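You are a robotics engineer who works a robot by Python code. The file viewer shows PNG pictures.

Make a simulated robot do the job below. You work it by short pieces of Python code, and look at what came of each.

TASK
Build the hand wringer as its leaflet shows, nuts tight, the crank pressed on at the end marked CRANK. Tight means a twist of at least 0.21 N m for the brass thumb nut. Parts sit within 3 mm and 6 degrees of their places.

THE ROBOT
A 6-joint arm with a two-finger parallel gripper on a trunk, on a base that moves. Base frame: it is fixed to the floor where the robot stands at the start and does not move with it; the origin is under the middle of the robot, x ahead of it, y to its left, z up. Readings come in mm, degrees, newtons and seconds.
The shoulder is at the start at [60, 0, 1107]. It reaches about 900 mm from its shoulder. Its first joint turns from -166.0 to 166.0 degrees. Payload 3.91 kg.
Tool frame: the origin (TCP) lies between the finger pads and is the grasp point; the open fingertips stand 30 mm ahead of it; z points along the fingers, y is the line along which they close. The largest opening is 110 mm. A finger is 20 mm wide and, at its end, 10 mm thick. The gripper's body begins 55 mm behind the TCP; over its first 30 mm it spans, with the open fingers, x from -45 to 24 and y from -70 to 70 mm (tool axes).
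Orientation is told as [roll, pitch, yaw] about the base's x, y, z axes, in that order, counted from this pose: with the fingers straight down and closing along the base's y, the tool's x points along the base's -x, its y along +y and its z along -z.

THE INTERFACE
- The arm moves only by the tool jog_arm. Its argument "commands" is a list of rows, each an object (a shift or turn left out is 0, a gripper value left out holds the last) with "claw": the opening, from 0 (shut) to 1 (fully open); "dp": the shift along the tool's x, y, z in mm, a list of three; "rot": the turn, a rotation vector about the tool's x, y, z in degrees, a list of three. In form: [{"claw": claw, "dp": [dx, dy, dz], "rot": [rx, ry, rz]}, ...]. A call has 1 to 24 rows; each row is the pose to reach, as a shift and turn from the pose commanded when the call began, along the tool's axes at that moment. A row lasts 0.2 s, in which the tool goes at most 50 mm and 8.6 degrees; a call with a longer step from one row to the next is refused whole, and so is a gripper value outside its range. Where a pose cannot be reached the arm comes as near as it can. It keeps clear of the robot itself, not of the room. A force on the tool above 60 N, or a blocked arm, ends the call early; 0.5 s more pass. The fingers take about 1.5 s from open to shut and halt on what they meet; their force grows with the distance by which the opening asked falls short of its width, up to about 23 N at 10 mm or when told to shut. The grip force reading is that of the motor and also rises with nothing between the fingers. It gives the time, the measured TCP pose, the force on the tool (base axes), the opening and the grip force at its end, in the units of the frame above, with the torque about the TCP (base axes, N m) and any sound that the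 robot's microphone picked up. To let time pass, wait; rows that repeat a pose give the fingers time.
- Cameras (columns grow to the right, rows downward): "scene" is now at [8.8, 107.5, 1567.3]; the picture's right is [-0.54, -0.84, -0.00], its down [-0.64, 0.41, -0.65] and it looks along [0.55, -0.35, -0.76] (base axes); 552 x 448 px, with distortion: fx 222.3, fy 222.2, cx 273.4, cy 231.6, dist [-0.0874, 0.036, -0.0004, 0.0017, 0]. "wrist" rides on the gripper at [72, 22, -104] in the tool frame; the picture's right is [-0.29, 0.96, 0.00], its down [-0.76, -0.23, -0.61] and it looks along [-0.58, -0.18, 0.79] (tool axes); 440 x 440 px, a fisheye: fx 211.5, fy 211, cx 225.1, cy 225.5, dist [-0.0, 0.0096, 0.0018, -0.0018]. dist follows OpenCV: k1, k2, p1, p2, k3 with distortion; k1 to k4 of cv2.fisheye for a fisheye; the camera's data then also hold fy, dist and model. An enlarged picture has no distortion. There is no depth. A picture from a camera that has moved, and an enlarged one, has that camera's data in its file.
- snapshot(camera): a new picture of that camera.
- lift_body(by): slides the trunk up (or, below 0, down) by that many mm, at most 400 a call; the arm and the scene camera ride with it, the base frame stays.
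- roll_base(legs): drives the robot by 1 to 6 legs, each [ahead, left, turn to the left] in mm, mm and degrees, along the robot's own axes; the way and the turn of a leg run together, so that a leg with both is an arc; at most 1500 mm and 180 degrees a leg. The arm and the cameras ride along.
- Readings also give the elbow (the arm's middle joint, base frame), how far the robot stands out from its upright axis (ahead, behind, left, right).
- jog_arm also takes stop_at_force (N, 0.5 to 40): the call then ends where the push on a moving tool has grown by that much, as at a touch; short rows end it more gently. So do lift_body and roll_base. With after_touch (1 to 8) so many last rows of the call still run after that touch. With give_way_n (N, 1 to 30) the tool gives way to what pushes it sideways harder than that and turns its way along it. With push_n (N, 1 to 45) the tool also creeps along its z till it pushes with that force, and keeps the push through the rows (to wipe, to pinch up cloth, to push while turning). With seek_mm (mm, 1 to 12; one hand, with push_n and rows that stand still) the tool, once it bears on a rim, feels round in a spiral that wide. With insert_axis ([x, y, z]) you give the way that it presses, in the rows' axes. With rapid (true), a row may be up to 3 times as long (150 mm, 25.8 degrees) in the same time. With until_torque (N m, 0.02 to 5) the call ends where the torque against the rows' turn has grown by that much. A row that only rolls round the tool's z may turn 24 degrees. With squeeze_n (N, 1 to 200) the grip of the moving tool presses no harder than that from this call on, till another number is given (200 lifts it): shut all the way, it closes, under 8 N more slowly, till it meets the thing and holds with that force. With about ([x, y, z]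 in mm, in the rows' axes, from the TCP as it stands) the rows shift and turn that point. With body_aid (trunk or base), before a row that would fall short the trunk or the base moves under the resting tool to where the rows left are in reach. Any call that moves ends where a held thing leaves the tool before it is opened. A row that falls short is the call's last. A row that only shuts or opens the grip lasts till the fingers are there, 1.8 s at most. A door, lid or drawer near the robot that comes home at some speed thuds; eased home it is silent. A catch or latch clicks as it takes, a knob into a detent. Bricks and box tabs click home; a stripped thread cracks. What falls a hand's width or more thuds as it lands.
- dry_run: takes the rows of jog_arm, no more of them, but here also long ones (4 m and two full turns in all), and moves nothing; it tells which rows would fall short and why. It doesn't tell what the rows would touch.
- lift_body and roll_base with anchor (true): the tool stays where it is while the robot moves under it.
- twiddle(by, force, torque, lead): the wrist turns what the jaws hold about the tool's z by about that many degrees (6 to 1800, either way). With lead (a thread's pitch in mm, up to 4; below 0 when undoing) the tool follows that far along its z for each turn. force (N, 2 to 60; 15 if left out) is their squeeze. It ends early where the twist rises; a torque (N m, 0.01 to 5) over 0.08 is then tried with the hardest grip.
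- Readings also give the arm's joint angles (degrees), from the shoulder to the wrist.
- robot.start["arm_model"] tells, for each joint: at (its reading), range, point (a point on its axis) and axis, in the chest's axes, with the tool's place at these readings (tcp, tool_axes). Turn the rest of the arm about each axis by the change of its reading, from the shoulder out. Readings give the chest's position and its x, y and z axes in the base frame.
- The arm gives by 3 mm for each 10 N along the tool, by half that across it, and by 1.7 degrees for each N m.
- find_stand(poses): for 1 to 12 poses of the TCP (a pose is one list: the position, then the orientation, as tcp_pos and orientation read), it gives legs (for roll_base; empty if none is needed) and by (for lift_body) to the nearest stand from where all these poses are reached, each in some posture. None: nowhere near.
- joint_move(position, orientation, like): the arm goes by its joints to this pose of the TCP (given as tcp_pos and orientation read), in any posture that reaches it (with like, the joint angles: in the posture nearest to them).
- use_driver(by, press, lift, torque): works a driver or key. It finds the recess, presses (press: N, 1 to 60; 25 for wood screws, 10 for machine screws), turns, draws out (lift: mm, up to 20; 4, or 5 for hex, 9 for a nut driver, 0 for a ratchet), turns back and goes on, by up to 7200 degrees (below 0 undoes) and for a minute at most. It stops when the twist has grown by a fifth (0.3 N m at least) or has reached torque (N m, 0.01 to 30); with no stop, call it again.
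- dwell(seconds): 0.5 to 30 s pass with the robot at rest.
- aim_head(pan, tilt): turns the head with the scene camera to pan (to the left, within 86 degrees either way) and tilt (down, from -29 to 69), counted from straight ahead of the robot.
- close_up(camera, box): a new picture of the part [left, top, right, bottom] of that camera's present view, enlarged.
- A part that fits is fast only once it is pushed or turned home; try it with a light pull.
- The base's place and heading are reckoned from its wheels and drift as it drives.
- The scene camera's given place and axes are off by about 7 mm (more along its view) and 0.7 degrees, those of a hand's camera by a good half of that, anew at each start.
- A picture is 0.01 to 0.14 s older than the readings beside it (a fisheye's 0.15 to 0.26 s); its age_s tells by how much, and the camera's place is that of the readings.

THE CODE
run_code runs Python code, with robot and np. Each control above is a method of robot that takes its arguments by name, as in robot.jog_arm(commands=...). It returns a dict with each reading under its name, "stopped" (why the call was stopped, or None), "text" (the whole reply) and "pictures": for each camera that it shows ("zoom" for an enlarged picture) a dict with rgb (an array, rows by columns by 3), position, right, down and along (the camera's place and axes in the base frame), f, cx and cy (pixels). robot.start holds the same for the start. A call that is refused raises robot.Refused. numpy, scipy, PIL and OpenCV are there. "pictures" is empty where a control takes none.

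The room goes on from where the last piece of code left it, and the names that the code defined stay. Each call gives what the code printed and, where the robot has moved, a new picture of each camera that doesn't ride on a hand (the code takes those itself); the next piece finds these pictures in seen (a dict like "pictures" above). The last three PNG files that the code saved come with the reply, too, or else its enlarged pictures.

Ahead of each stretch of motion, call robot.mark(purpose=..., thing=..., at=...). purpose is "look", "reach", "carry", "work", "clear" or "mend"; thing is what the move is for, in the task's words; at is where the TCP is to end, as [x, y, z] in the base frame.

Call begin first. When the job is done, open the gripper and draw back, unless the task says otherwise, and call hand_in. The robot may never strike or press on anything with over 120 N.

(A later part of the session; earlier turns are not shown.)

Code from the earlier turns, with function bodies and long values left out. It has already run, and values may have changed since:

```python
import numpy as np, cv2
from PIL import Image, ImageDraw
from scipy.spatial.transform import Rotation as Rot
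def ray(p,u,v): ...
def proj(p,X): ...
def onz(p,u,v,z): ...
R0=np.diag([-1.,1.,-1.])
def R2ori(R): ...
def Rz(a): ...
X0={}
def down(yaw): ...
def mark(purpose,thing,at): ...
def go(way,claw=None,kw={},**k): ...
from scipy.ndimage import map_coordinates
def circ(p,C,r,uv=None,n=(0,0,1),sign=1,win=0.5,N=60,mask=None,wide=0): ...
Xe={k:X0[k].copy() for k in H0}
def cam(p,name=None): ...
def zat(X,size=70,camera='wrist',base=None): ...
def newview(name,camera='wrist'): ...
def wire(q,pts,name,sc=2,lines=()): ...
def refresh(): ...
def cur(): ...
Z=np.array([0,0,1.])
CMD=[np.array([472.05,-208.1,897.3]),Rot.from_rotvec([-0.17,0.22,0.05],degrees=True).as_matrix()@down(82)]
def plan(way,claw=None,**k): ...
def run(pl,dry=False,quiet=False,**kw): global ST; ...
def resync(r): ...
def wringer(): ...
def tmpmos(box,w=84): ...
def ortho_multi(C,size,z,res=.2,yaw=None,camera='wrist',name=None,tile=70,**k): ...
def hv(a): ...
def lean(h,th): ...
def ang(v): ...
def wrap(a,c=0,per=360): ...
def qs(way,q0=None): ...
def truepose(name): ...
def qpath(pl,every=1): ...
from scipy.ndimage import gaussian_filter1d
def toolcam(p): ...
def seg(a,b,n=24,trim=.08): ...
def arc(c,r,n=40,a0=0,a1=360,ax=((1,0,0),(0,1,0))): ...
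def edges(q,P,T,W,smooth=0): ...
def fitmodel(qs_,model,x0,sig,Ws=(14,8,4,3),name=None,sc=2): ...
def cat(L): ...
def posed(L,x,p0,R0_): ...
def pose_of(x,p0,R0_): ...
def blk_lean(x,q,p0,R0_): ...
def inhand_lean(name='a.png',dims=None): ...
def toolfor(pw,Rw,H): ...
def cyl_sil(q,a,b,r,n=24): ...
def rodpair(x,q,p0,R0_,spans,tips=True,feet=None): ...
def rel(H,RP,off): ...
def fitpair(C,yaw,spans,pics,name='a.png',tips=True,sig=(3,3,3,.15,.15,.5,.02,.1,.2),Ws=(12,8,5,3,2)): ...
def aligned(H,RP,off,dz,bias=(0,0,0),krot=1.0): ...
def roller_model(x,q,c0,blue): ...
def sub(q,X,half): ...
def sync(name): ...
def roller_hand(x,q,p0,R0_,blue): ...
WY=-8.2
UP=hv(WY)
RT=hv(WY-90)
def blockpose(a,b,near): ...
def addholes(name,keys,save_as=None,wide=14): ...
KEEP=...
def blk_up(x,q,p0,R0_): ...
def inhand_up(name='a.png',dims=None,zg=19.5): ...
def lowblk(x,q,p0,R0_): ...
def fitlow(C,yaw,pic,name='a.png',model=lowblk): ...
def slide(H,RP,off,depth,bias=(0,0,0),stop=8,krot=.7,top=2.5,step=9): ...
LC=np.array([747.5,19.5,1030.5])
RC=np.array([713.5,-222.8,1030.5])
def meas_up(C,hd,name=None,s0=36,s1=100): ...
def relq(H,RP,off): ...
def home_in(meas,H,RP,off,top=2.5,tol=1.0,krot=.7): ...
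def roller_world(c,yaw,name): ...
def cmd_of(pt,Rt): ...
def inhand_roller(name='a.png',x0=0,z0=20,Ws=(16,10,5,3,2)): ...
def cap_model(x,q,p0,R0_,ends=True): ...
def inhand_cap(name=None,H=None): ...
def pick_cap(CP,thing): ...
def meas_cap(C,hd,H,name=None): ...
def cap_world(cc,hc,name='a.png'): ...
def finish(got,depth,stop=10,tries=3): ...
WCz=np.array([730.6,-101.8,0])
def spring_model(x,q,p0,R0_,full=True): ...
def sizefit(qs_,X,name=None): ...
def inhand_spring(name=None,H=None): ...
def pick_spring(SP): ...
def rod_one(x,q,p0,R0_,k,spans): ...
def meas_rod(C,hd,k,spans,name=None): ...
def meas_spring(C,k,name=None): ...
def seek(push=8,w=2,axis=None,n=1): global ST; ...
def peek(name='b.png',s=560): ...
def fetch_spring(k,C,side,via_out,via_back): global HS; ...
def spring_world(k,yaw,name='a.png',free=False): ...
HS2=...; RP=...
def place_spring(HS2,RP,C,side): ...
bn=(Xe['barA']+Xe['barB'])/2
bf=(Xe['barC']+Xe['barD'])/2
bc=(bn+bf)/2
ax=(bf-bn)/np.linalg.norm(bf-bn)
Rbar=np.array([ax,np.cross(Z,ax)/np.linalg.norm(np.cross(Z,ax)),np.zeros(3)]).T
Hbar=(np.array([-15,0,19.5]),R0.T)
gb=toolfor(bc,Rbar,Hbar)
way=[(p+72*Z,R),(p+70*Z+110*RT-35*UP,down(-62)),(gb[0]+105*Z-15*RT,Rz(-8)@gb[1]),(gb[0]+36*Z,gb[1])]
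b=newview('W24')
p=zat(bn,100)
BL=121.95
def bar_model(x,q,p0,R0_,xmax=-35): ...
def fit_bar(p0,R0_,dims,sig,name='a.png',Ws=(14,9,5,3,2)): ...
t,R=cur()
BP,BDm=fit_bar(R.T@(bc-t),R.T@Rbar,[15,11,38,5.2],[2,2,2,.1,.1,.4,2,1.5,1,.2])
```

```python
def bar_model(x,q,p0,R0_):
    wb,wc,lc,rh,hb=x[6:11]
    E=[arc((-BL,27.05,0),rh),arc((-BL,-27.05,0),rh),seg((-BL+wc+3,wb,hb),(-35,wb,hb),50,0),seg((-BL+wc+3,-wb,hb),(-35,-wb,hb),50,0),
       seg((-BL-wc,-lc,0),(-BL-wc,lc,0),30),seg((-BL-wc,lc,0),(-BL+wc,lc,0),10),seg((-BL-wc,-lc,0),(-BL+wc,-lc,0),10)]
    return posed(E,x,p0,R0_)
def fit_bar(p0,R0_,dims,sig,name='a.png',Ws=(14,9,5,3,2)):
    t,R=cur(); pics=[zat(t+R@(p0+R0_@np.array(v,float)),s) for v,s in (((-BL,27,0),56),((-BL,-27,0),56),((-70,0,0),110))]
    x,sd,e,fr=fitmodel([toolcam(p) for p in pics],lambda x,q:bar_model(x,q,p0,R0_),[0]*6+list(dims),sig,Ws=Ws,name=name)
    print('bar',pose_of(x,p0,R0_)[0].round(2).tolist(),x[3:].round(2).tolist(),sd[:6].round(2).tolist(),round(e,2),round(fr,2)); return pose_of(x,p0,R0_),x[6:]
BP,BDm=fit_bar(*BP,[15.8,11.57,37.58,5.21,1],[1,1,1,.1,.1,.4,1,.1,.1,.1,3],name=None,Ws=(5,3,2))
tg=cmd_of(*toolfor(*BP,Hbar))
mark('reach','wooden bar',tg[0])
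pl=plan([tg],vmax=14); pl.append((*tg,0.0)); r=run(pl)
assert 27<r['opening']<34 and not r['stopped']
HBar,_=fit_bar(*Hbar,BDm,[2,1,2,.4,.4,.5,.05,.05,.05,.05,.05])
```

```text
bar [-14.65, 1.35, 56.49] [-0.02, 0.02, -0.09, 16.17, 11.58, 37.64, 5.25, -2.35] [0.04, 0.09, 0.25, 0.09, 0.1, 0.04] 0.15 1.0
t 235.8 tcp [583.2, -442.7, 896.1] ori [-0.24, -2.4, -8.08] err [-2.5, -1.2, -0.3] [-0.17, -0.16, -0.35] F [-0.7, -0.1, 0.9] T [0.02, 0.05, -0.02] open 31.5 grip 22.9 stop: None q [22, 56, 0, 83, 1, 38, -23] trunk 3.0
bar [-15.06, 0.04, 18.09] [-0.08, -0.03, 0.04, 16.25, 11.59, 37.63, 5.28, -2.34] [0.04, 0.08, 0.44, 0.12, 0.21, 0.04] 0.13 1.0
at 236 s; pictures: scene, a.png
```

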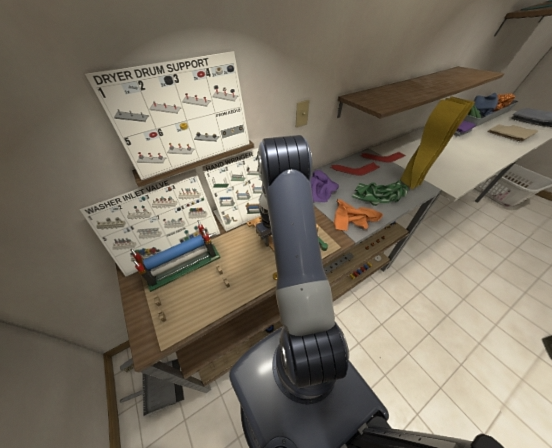

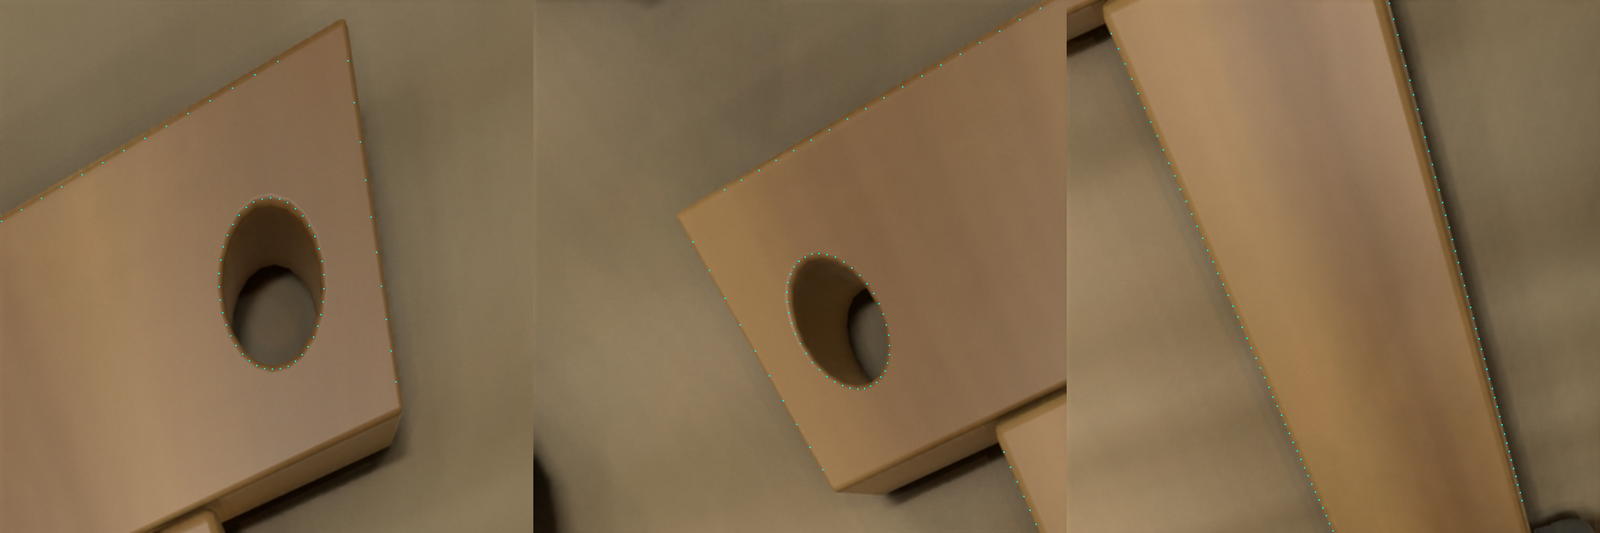

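```python
WCt=(LC+RC)/2
hov=toolfor(WCt+(12+7)*Z,Rz(WY+90),HBar); print(hov[0],R2ori(hov[1]))
mark('carry','wooden bar',hov[0]-38*Z)
g,Rg=CMD[0].copy(),CMD[1].copy()
way=[(g+80*Z,Rz(4)@Rg),(WCz+290*RT-70*UP+1090*Z,down(30)),(hov[0]+22*Z+30*RT-8*UP,Rz(-3)@hov[1]),hov]
qpath(plan(way))
r=go(way,vmax=[26,40,40,9],rad=[40,80,22],wmax=6.5)
b=newview('W25'); Image.fromarray(b['rgb']).resize((880,880),Image.LANCZOS).save('b.png')
HBar2,_=fit_bar(*HBar,BDm,[1,1,1,.4,.6,.5,.05,.05,.05,.05,.05],Ws=(8,5,3,2))
p=zat(LC,50,'scene'); t,R=cur(); wire(cam(p),[LC+27*UP,LC-27*UP]+[t+R@(HBar2[0]+HBar2[1]@[BL,s*27.05,0]) for s in (-1,1)],'c.png')
```

```text
[ 728.4 -116.6 1067.6] [ 0.1  0.  81.8]
rows 16 max step [4.2 4.7 3.6 0.3 4.7 5.3] min [-15.8  37.3  56.8  -0.   41.2 -73.6] max [ 22.5  53.1  83.6   1.2  73.1 -24.4] err 0.0
t 241.4 tcp [728.0, -117.6, 1066.8] ori [0.04, 0.23, 81.38] err [-0.4, -1.1, -0.8] [-0.2, -0.01, -0.38] F [0.3, 0.1, -1.3] T [-0.03, 0.0, -0.03] open 31.4 grip 23.3 stop: None q [-16, 50, 0, 57, 0, 73, -73] trunk 3.0
bar [-15.0, 0.12, 17.34] [-0.03, -0.11, 0.03, 16.23, 11.64, 37.61, 5.16, -2.34] [0.04, 0.08, 0.44, 0.12, 0.21, 0.04] 0.18 1.0
at 241 s; pictures: scene, b.png, a.png, c.png
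```

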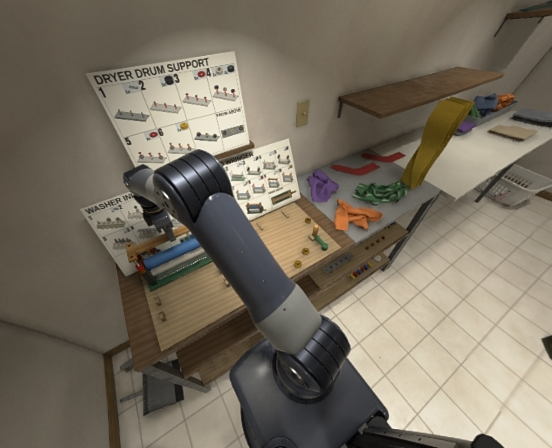

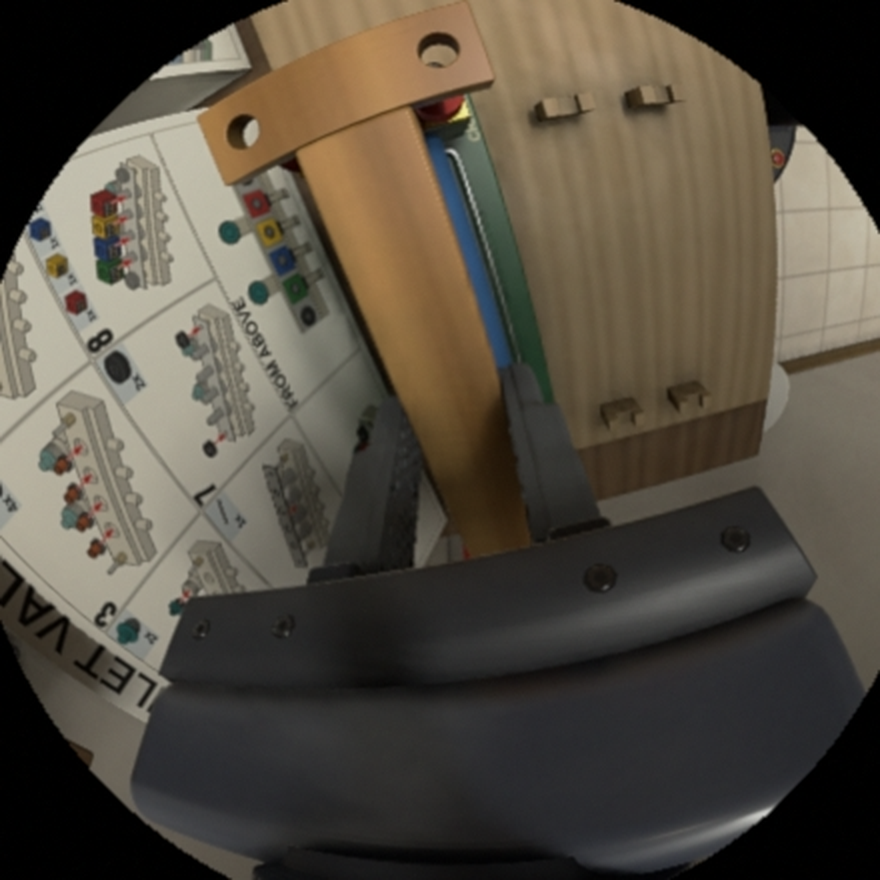

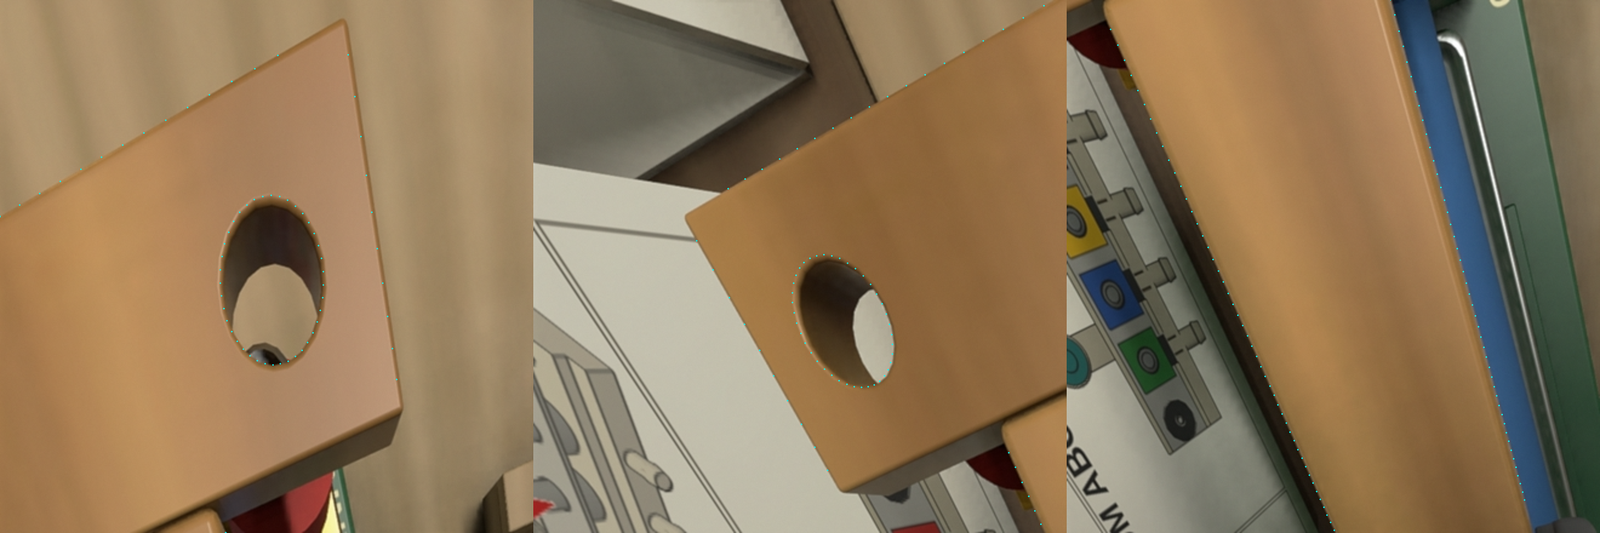

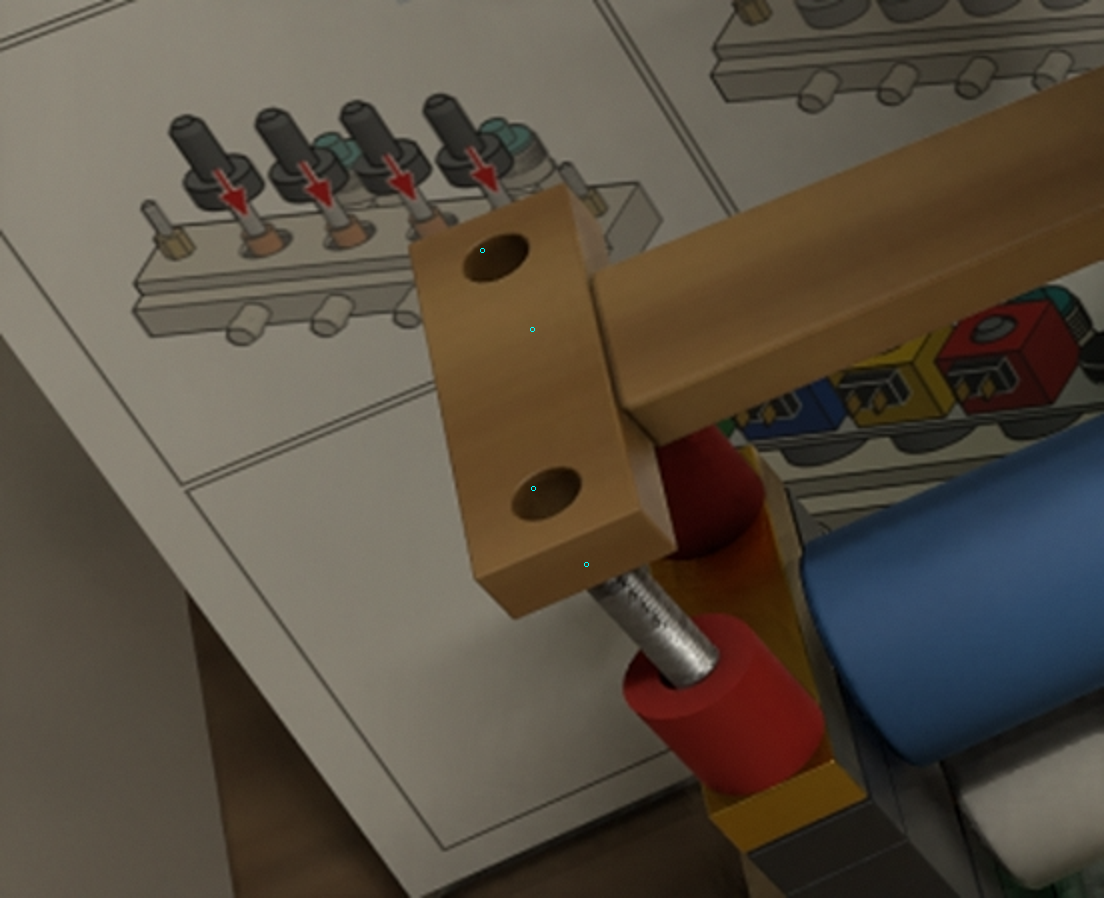

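```python
def bar_check(H,name='a.png'):
    t,R=cur(); hole=H[0]+H[1]@[-BL,27.05,0]
    p=zat(t+R@(hole+[0,0,8]),36); q=toolcam(p)
    # yaw from the base's front edge
    p0=R.T@(WCz+876*Z-t); R0_=R.T@Rz(WY+90)
    m=lambda x,q: posed([seg((-100,48.5,0),(30,48.5,0),80,0)],x,p0,R0_)
    x,sd,e,fr=fitmodel([toolcam(zat(WCz+876*Z-48*UP+s*RT,70)) for s in (70,0)],m,[0]*6,[.01,3,.01,.01,.1,.6],Ws=(12,8,4,2))
    Wp=pose_of(x,p0,R0_); print('base',x.round(2).tolist(),sd.round(2).tolist(),e,'bar yaw vs base',Rot.from_matrix(Wp[1].T@H[1]).as_rotvec(degrees=True).round(2).tolist())
    return q,hole,Wp
q,hole,Wp=bar_check(HBar2)
t,R=cur(); dn=R.T@-Z; gap=(t+R@hole)[2]-12-1030.5; print('gap',gap)
c=hole+dn*(12+gap); axs=(HBar2[1][:,0],HBar2[1][:,1])
wire(q,[],'a.png',sc=2,lines=[arc(c,2.87,40,0,370,ax=axs)[0],arc(c+dn*1.3,4,40,0,370,ax=axs)[0],arc(hole+12*dn,5.0,40,0,370,ax=axs)[0]])
# head camera: left holes against the left front rod
ps=cam(zat(LC-12*Z,46,'scene'))
hs=[circ(ps,t+R@(HBar2[0]+HBar2[1]@[BL,s*27.05,0]),5.2,wide=14)[0] for s in (-1,1)]
a=LC-27*UP
m=lambda x,q: cat(cyl_sil(q,a+x[:3]-10*Z,a+x[:3]-27*Z,3.95,12)+[arc(a+x[:3]-31.3*Z,9.95,30,WY+60,WY+300),arc(a+x[:3]-55.3*Z,9.95,20,WY+120,WY+220)])
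x,sd,e,fr=fitmodel(ps,m,[0,0,0],[3,3,.01],Ws=(10,6,3,2),name='b.png'); rod=a+x; print('rod',rod,x,e)
for s,h in zip((1,-1),hs):
    X=onz(ps,*h,1030.5+12+gap); d=X-(rod+(s+1)*27.05*UP); print('hole-rod RT %.2f UP %.2f'%(d@RT,d@UP))
```

```text
base [-0.0, 0.06, 0.0, 0.0, 0.0, -0.02] [0.01, 0.05, 0.01, 0.01, 0.1, 0.05] 0.01394547668210924 bar yaw vs base [-0.07, 0.09, -0.34]
gap 7.052951780753347
rod [ 721.5   22.  1030.5] [ 0.8 -1.4  0. ] 0.46503895462669104
hole-rod RT 2.31 UP -3.27
hole-rod RT 1.98 UP -2.74
at 241 s; pictures: a.png, b.png
```

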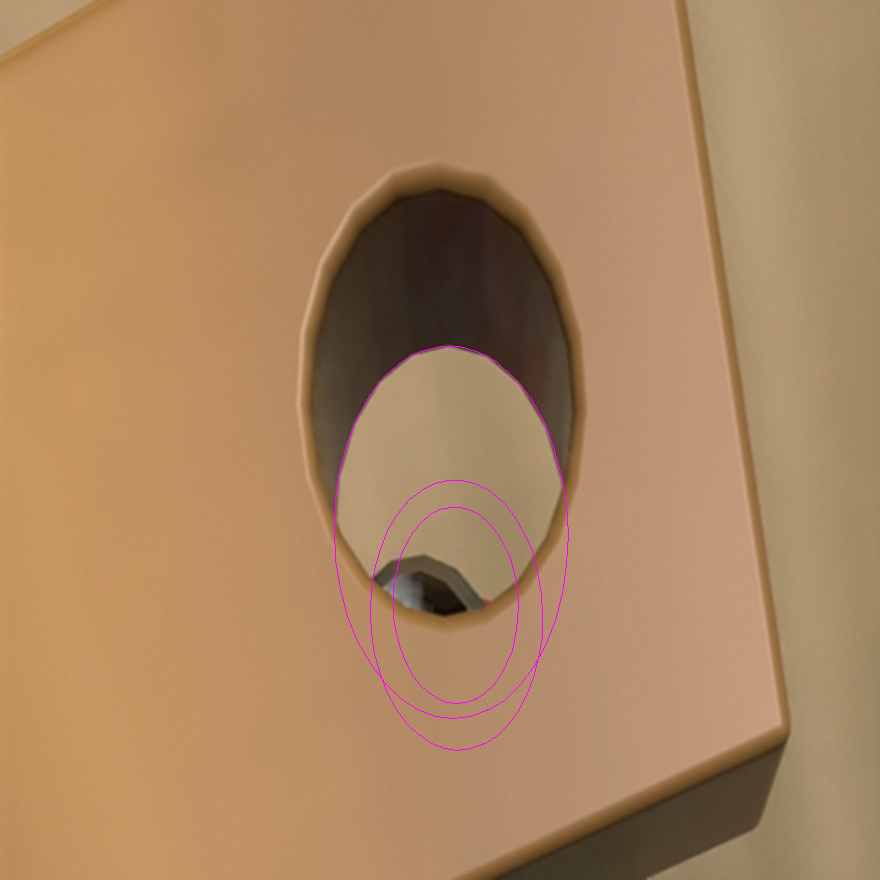

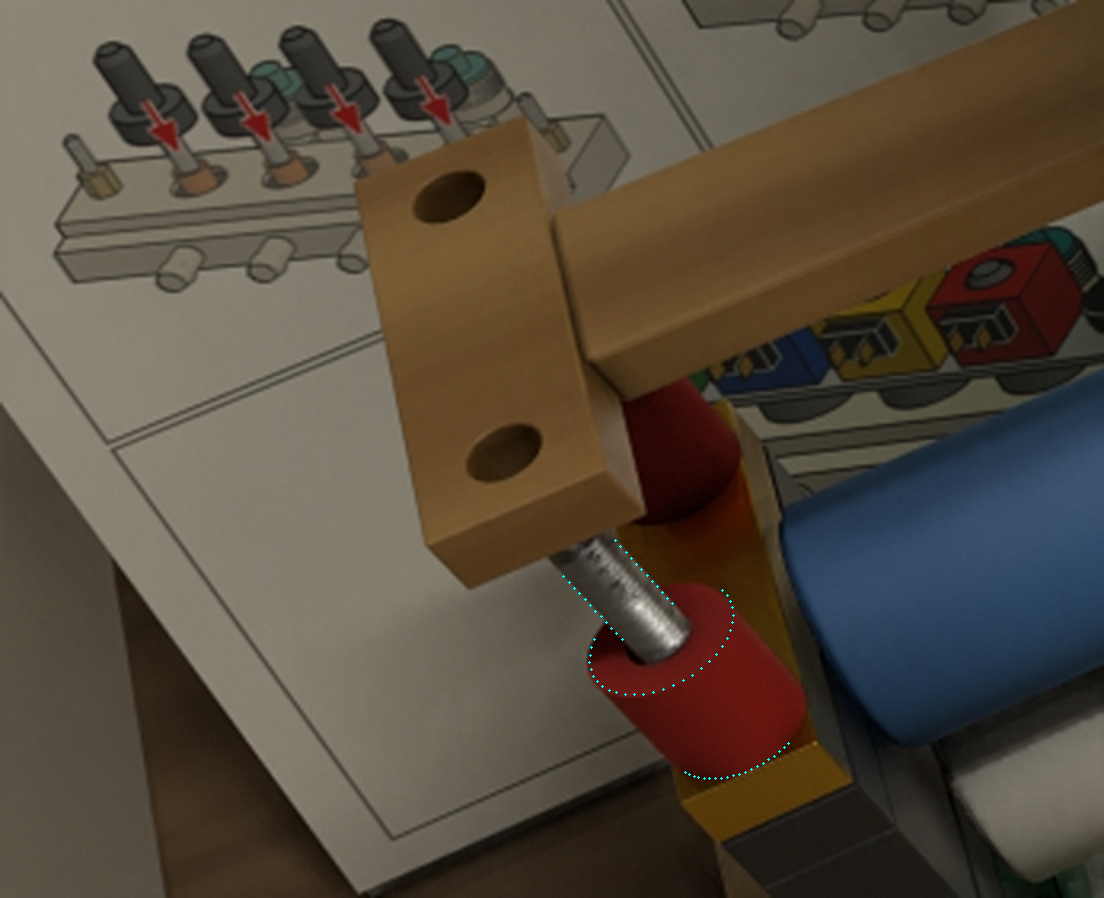

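```python
def tipoff(q,uv_obs,uv_pred,c,dn,H):
    P=[]
    for uv in (uv_obs,uv_pred):
        o,d=ray(q,uv[0]/2-.25,uv[1]/2-.25); P.append(o+d*((c-o)@dn)/(d@dn))
    v=cur()[1]@(P[1]-P[0]); print('hole-rod RT %.2f UP %.2f'%(v@RT,v@UP)); return v
v=tipoff(q,(414,555),(454,480),c+1.3*dn,dn,HBar2)
d=Wp[1].T@(HBar2[0]-Wp[0]); print('bar centre vs base frame',d)
```

```text
hole-rod RT 1.46 UP -2.44
bar centre vs base frame [ -1.1   0.3 173.4]
at 241 s; pictures: none, as the robot has not moved
```

```python
def turned(dyaw,pt_tool,dp):
    c=CMD[0]+CMD[1]@pt_tool; Rn=Rz(dyaw)@CMD[1]; return c+dp-Rn@pt_tool,Rn
r=run(plan([turned(0.34,HBar2[0],-1.8*RT+1.5*UP-2.8*Z)],vmax=1.5,ease=False))
def bar_both(gap):
    q,hole,Wp=bar_check(HBar2); t,R=cur(); dn=R.T@-Z; c=hole+dn*(12+gap); axs=(HBar2[1][:,0],HBar2[1][:,1])
    wire(q,[],'a.png',sc=2,lines=[arc(c,2.87,40,0,370,ax=axs)[0],arc(c+dn*1.3,4,40,0,370,ax=axs)[0],arc(hole+12*dn,5.0,40,0,370,ax=axs)[0]])
    ps=cam(zat(LC-12*Z,46,'scene'))
    hs=[circ(ps,t+R@(HBar2[0]+HBar2[1]@[BL,s*27.05,0]),5.2,wide=14)[0] for s in (-1,1)]
    m=lambda x,q: cat(cyl_sil(q,a+x[:3]-12*Z,a+x[:3]-27*Z,3.95,12)+[arc(a+x[:3]-31.3*Z,9.95,30,WY+60,WY+300),arc(a+x[:3]-55.3*Z,9.95,20,WY+120,WY+220)])
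    x,sd,e,fr=fitmodel(ps,m,[0.8,-1.4,0],[3,3,.01],Ws=(6,3,2),name='b.png',sc=1.2); rod=a+x
    for s,h in zip((1,-1),hs):
        X=onz(ps,*h,1030.5+12+gap); d=X-(rod+(s+1)*27.05*UP); print('left hole-rod RT %.2f UP %.2f'%(d@RT,d@UP))
    print('reported gap',(t+R@hole)[2]-1042.5); return q,c,dn
q,c,dn=bar_both(2.8)
```

```text
t 242.4 tcp [728.7, -116.0, 1064.7] ori [-0.14, -0.06, 81.89] err [-1.6, -1.0, -0.1] [0.06, -0.23, -0.21] F [0.1, -0.4, -0.9] T [-0.01, -0.02, 0.01] open 31.4 grip 23.0 stop: None q [-16, 51, 0, 57, 0, 72, -74] trunk 3.0
base [0.0, 0.4, 0.0, 0.0, 0.0, -0.01] [0.01, 0.05, 0.01, 0.01, 0.1, 0.05] 0.015112582094915616 bar yaw vs base [-0.24, -0.2, 0.16]
left hole-rod RT -0.69 UP -0.41
left hole-rod RT -0.50 UP -0.35
reported gap 4.363553655428632
at 242 s; pictures: scene, a.png, b.png
```

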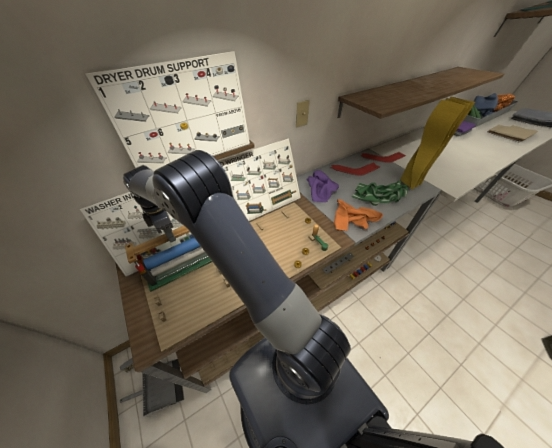

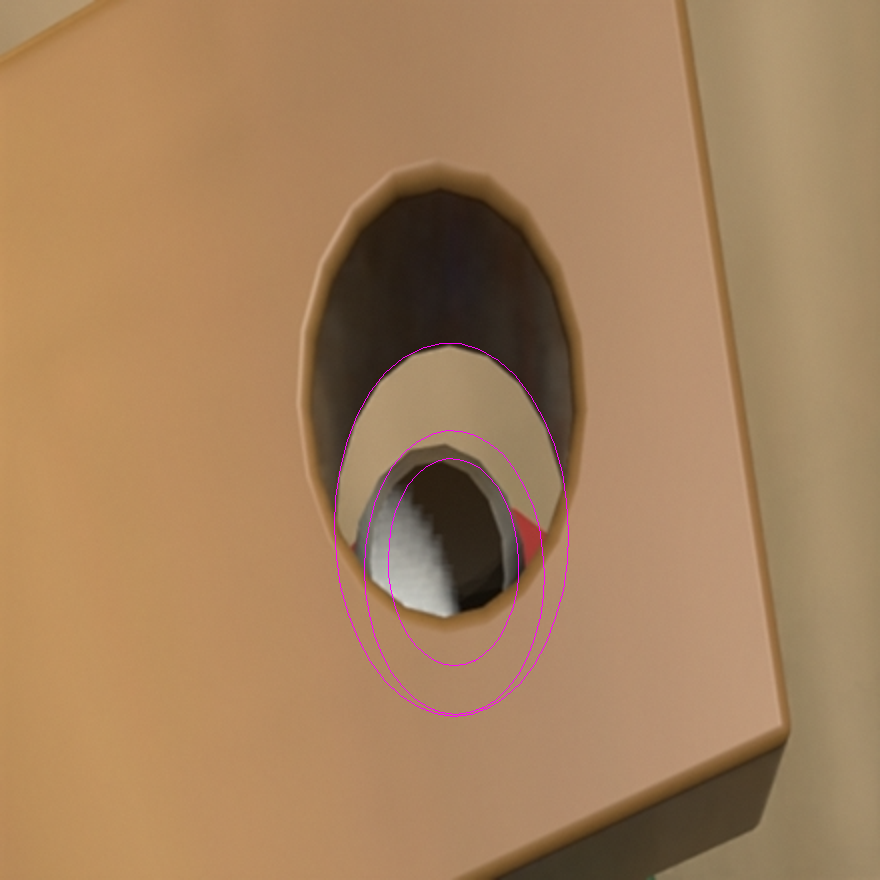

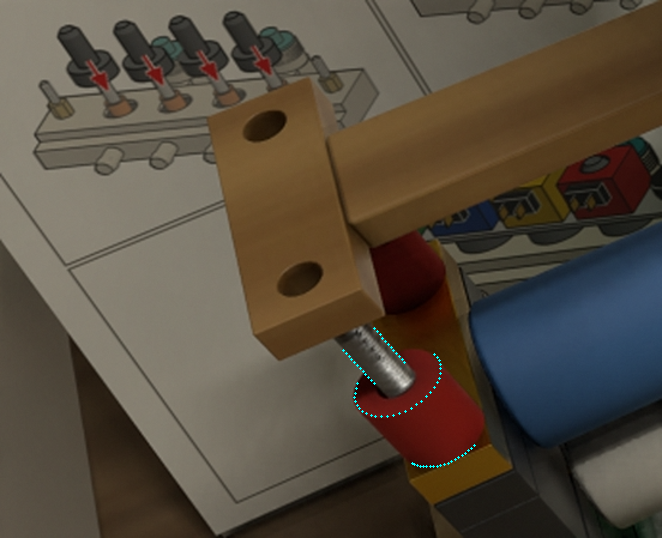

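```python
p,R=turned(-0.05,HBar2[0],0.6*UP); z0=cur()[0][2]
r=run([(p-z*Z,R,None) for z in (0.8,2,3.4,5,7,10,14,19,24,29,32,34.5,37,40)],stop_at_force=6)
print('travel',z0-cur()[0][2])
peek('a.png',660); wire(cam(zat(LC-22*Z,56,'scene')),[],'b.png',sc=1.6)
```

```text
t 245.8 tcp [729.7, -115.7, 1030.0] ori [-0.27, -0.18, 81.9] err [-1.1, -0.6, 5.2] [0.16, -0.38, -0.15] F [0.8, -1.6, 0.3] T [-0.02, 0.01, 0.0] open 31.4 grip 22.6 stop: stopped in row 14: the force on the tool changed by as much as was asked; the commanded pose now lies on the row's line, as far along as the tool got q [-16, 53, 0, 58, 0, 68, -74] trunk 3.0
   > stopped in row 14: the force on the tool changed by as much as was asked; the commanded pose now lies on the row's line, as far along as the tool got
travel 34.69661856511652
at 246 s; pictures: scene, a.png, b.png
```

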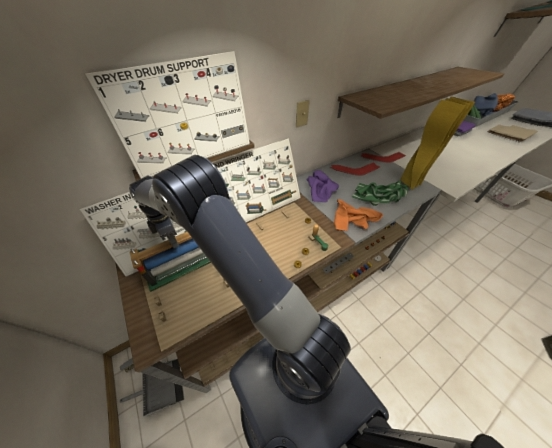

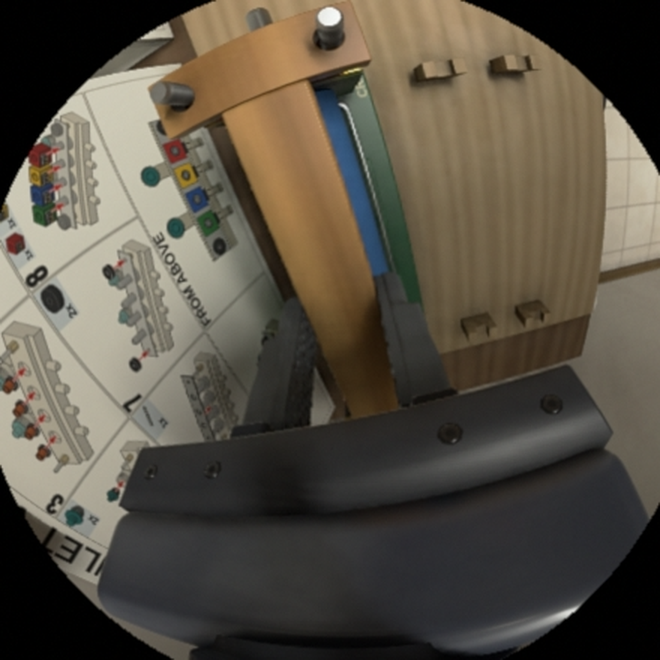

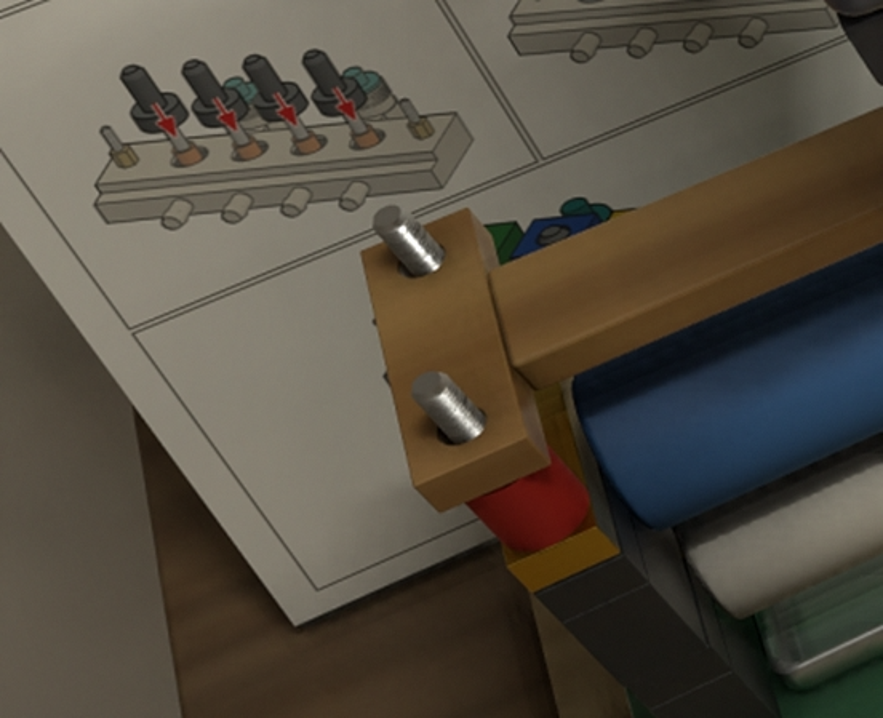

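```python
t,R=cur()
def tips_model(x,q,p0,R0_):
    p,Rr=pose_of(x,p0,R0_); E=[]
    for j in (-1,1):
        a=p+Rr@[0,j*27.05,0]; E.append(arc(a,2.88,30,ax=(Rr[:,0],Rr[:,1])))
        if j<0: E+=cyl_sil(q,a-3*Rr[:,2],a-14*Rr[:,2],3.93,10)
    return cat(E)
p0=HBar2[0]+HBar2[1]@[-BL,0,19.2]; pics=[zat(t+R@(p0+HBar2[1]@[0,j*27,-5]),50) for j in (-1,1)]
x,sd,e,fr=fitmodel([toolcam(p) for p in pics],lambda x,q:tips_model(x,q,p0,HBar2[1]),[0]*6,[2,2,2,.1,.3,.5],Ws=(14,8,4,2),name='a.png')
print(x.round(2).tolist(),sd.round(2).tolist(),e)
def pitch_of(q,a,s0=3,s1=17):
    v=np.array(q['position'])-a; v[2]=0; v/=np.linalg.norm(v); out=[]
    s=np.arange(s0,s1,.02); sp=0
    for o in (-25,-12,0,12,25):
        uv=proj(q,a+3.95*(Rz(o)@v)-s[:,None]*Z); g=map_coordinates(q['rgb'].astype(float).sum(2),[uv[:,1],uv[:,0]],order=3); g-=gaussian_filter1d(g,80); g*=np.hanning(len(g))
        P=np.arange(.7,4,.01); sp=sp+np.array([abs((g*np.exp(2j*np.pi*s/pp)).sum()) for pp in P])
    return P[sp.argmax()]
pt=pose_of(x,p0,HBar2[1]); a=t+R@(pt[0]+pt[1]@[0,-27.05,0]); print('pitch',pitch_of(cam(pics[0]),a))
```

```text
[-0.96, 1.04, -1.42, 0.02, 0.16, 0.07] [0.05, 0.03, 0.1, 0.1, 0.23, 0.06] 0.48334905257718475
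pitch 1.2500000000000004
at 246 s; pictures: a.png
```

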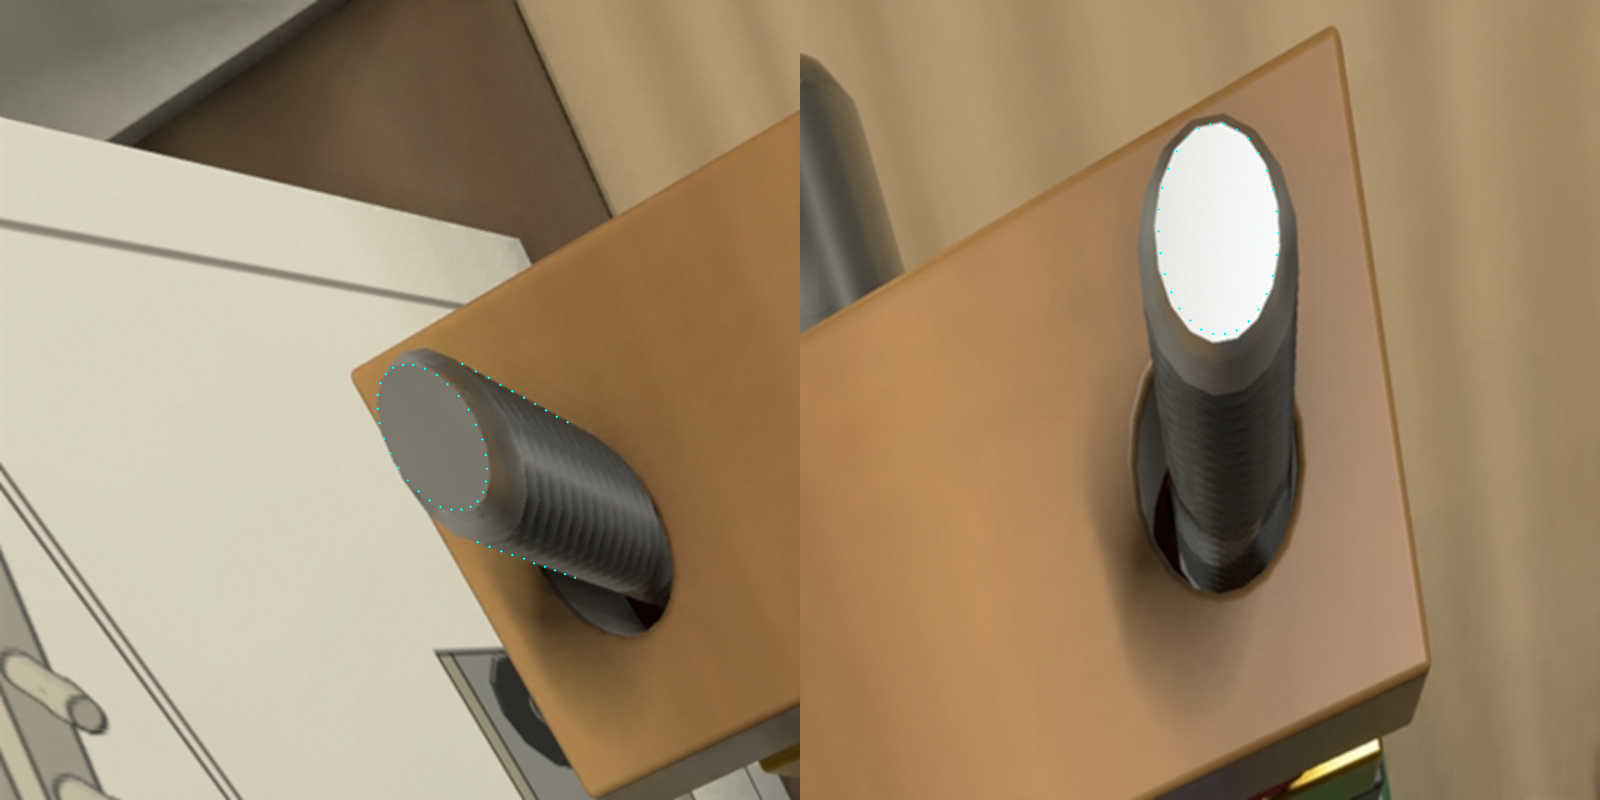

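```python
p,R=CMD
mark('clear','wooden bar',p+50*Z)
run([(p+.5*Z,R,0.42)],quiet=True); p=CMD[0].copy()
yn=WY+90; gn=Xe['nD']+22*Z
mark('reach','brass thumb nut',gn)
way=[(p+52*Z,R),(p+52*Z-110*UP+70*RT,down(yn)),(gn+105*Z+[12,12,0],down(yn)),(gn+30*Z,down(yn))]
r=go(way,claw=0.42,rad=[20,70,50],vmax=[26,45,45,20])
def poly(p,R,r,ph,ks=range(12),n=5,z=0):
    V=lambda k: p+R@[r*np.cos(np.radians(ph+15+30*k)),r*np.sin(np.radians(ph+15+30*k)),z]
    return [seg(V(k-1),V(k),n,.2) for k in ks]   # face k has its normal at ph+30k
def nut_model(x,q,p0,R0_,mode='free'):
    p,R=pose_of(x,p0,R0_); r,h=x[6:8]
    v=R.T@(np.array(q['position'])-p); k0=int(round(np.degrees(np.arctan2(v[1],v[0]))/30))
    if mode=='free': E=poly(p,R,r,0,range(k0+4,k0+9),6,-.3)+poly(p,R,r,0,range(k0-2,k0+3),6,-h)+poly(p,R,r-.25,0,range(k0-2,k0+3),4,-.1)
    else: E=poly(p,R,r,0,(-2,-1,0,1),8,-.3)+poly(p,R,r,0,(4,5,6,7),8,-h)+poly(p,R,r-.25,0,(4,5,6,7),5,-.1)
    return cat(E)
def nut_world(k,yaw,dims,sigd,name='a.png'):
    t,R=cur(); p0=R.T@(Xe[k]-t); q=toolcam(zat(Xe[k]-4*Z,80))
    c,_,_=circ(q,p0,4.6,n=R.T@Z,wide=45); o,d=ray(q,*c); up=R.T@Z; p0=o+d*((p0-o)@up)/(d@up)
    best=None
    for dy in (-10,0,10):
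        R0_=R.T@Rz(yaw+dy); out=fitmodel(q,lambda x,q:nut_model(x,q,p0,R0_),[0]*6+list(dims),[1.5,1.5,1.2,.1,.1,10]+list(sigd),Ws=(12,8,5,3,2))
        if best is None or out[2]<best[0][2]: best=(out,R0_)
    (x,sd,e,fr),R0_=best; P=pose_of(x,p0,R0_); a=wrap(ang((R@P[1])[:,0]),yaw,30)
    wire(q,nut_model(x,q,p0,R0_)[0],name,sc=1.7) if name else None
    print('nut',(t+R@P[0]).round(1).tolist(),'yaw %.1f'%a,x[6:].round(2).tolist(),round(e,2),round(fr,2)); return P[0],R.T@Rz(a)
NP=nut_world('nD',yn,[16,9.5],[1,1.5])
```

```text
t 250.6 tcp [446.6, -352.8, 928.3] ori [0.05, 0.26, 81.84] err [-0.1, 1.0, 1.3] [-0.25, 0.08, 0.04] F [0.2, -0.3, 0.0] T [-0.01, -0.01, -0.04] open 46.5 grip 0.0 stop: None q [20, 39, 0, 115, -1, 26, -109] trunk 3.0
nut [450.9, -361.4, 874.8] yaw 78.8 [15.46, 9.22] 0.38 1.0
at 251 s; pictures: scene, a.png
```

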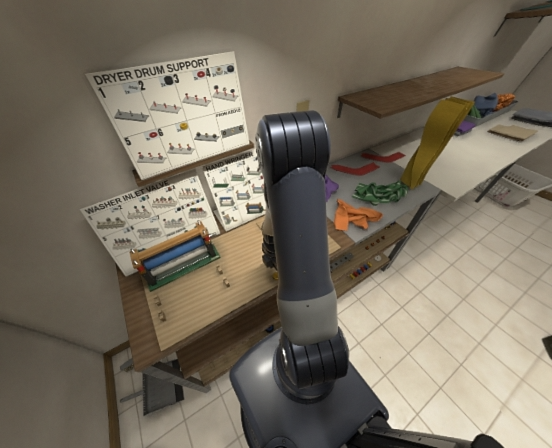

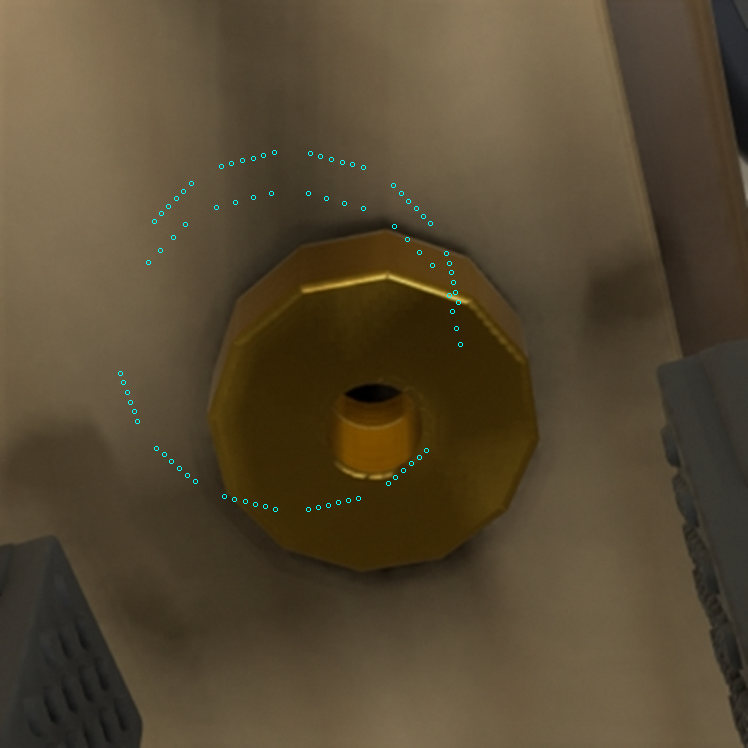

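```python
def brass(q):
    a=cv2.GaussianBlur(q['rgb'].astype(np.float32),(0,0),.7); s=(a[...,0]-a[...,2])/(a[...,0]+a[...,2]+8)
    o={k:q[k] for k in q if k!='g'}; o['rgb']=np.repeat(np.clip(s*255,0,255)[...,None],3,2).astype(np.uint8); return o
def nut_model(x,q,p0,R0_,mode='free'):
    p,R=pose_of(x,p0,R0_); r,h=x[6:8]
    v=R0_.T@(np.array(q['position'])-p0); k0=int(round(np.degrees(np.arctan2(v[1],v[0]))/30))
    if mode=='free': E=poly(p,R,r,0,range(k0+4,k0+9),7,-.3)+poly(p,R,r,0,range(k0-2,k0+3),7,-h)
    else: E=poly(p,R,r,0,mode[0],8,-.3)+poly(p,R,r,0,mode[1],8,-h)
    return cat(E)
def nut_world(k,yaw,dims,sigd,name='a.png',sz=1.2):
    t,R=cur(); p0=R.T@(Xe[k]-t); q0=toolcam(zat(Xe[k]-4*Z,80)); q=brass(q0); best=None
    for dy in (-10,0,10):
        R0_=R.T@Rz(yaw+dy); out=fitmodel(q,lambda x,q:nut_model(x,q,p0,R0_),[0]*6+list(dims),[2,2,sz,.1,.1,10]+list(sigd),Ws=(24,14,8,5,3,2))
        P,T=nut_model(out[0],q,p0,R0_); e,n,ok=edges(q,P,T,5); sc=np.mean(np.minimum(np.abs(((e-proj(q,P))*n).sum(1)),3))
        if best is None or sc<best[2]: best=(out,R0_,sc)
    (x,sd,e,fr),R0_,sc=best; P=pose_of(x,p0,R0_); a=wrap(ang((R@P[1])[:,0]),yaw,30)
    if name: wire(q0,nut_model(x,q,p0,R0_)[0],name,sc=1.5)
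    print('nut',(t+R@P[0]).round(1).tolist(),'yaw %.1f'%a,x[6:].round(2).tolist(),round(e,2),round(sc,2)); return P[0],R.T@Rz(a)
NP=nut_world('nD',yn,[16,9.5],[1,1.5])
b=newview('W26'); addholes('W26',['nC','nB'],wide=10)
# sizes from the stored, calibrated views
for v,k,q in (('W13','nA',KEEP['W13']['nA']),('W13','nB',KEEP['W13']['nB'])):
    qq=brass(cam(q,v)); outs=[]
    for a0 in (0,10,20):
        x,sd,e,fr=fitmodel(qq,lambda x,q:nut_model(x,q,Xe[k],Rz(a0)),[0]*6+[16,9.5],[.5,.5,.05,.1,.1,10,1,1.5],Ws=(14,8,5,3,2)); outs.append((e,x.round(2).tolist()))
    print(k,min(outs))
```

```text
nut [447.1, -352.5, 875.0] yaw 75.6 [15.0, 7.79] 0.15 0.27
nC BAD [5.0, 12.0] r4.91 e0.23; nB [4.0, 9.0] r4.43 e0.33
nA (0.1445044927800583, [0.01, 0.09, -0.0, 0.0, 0.0, 11.09, 14.96, 8.68])
nB (0.027921153172488382, [0.18, -0.06, -0.0, -0.0, -0.0, -1.05, 14.88, 8.56])
at 251 s; pictures: a.png
```

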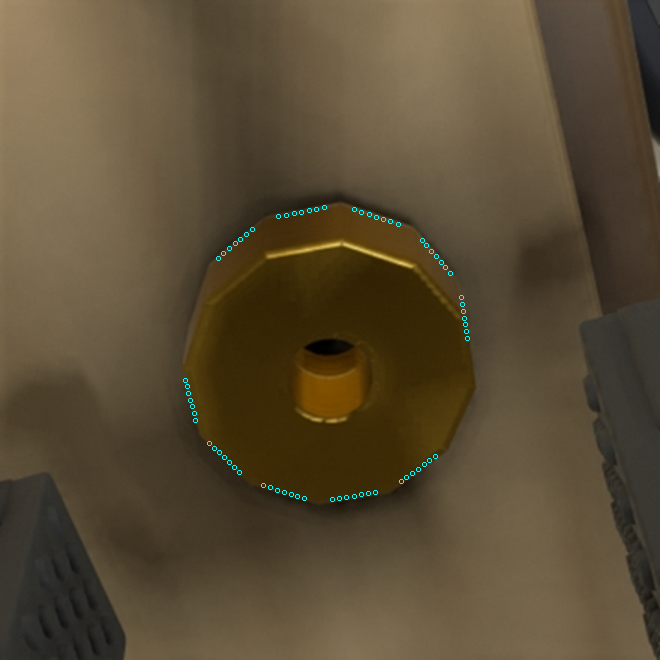

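```python
ND=[14.97,8.6]; Hn=(np.array([0,0,22.]),R0.T)
def nut_tool(H,mode,name=None,sig=(1.5,1.5,1.5,.2,.2,3),Ws=(16,9,5,3,2)):
    p0,R0_=H; t,R=cur(); q0=toolcam(zat(t+R@(p0+[0,0,4]),90)); q=brass(q0)
    x,sd,e,fr=fitmodel(q,lambda x,q:nut_model(x,q,p0,R0_,mode),[0]*6+ND,list(sig)+[.02,.15],Ws=Ws)
    if name: wire(q0,nut_model(x,q,p0,R0_,mode)[0],name,sc=1.5)
    P=pose_of(x,p0,R0_); print('nut in tool',P[0].round(2).tolist(),x[3:].round(2).tolist(),sd[:3].round(2).tolist(),round(e,2),round(fr,2)); return P
OPENM=((-2,-1,0,1,2),(4,5,6,7,8)); HELD=((-2,-1,0,1),(4,5,6,7))
def pick_nut(NP):
    tg=cmd_of(*toolfor(*NP,Hn))
    mark('reach','brass thumb nut',tg[0])
    run(plan([tg],vmax=10),quiet=True)
    P=nut_tool(Hn,((-2,-1,0,1),(4,5,6,7,8)))
    d=P[0]-Hn[0]; d=np.array([d[0] if abs(d[0])>.5 else 0,d[1] if abs(d[1])>.8 else 0,d[2] if abs(d[2])>1.2 else 0])
    p=CMD[0]+CMD[1]@d
    r=run(([(p,CMD[1],None)] if d.any() else [])+[(p,CMD[1],0.0)])
    assert 26<r['opening']<31 and not r['stopped']
    return nut_tool(Hn,HELD,'c.png')
NP=nut_world('nD',yn,ND,[.02,.3],None)
HN=pick_nut(NP)
```

```text
nut [447.2, -352.1, 874.6] yaw 75.5 [14.97, 8.39] 0.18 0.33
nut in tool [0.44, 0.41, 22.63] [0.02, -0.0, 0.27, 14.97, 8.61] [0.19, 0.07, 0.3] 0.07 1.0
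t 252.8 tcp [446.4, -353.0, 895.7] ori [0.24, -0.08, 75.28] err [-0.9, -0.0, 0.5] [-0.11, 0.3, -0.19] F [-0.2, -0.1, 0.8] T [0.01, 0.01, -0.01] open 28.2 grip 22.5 stop: None q [20, 45, 0, 114, 0, 21, -103] trunk 3.0
   > mean force: [-0.24, -0.02, 0.52]
nut in tool [0.19, -0.13, 22.1] [0.02, -0.0, 0.05, 14.97, 8.61] [0.21, 0.08, 0.32] 0.03 1.0
at 253 s; pictures: scene, c.png
```

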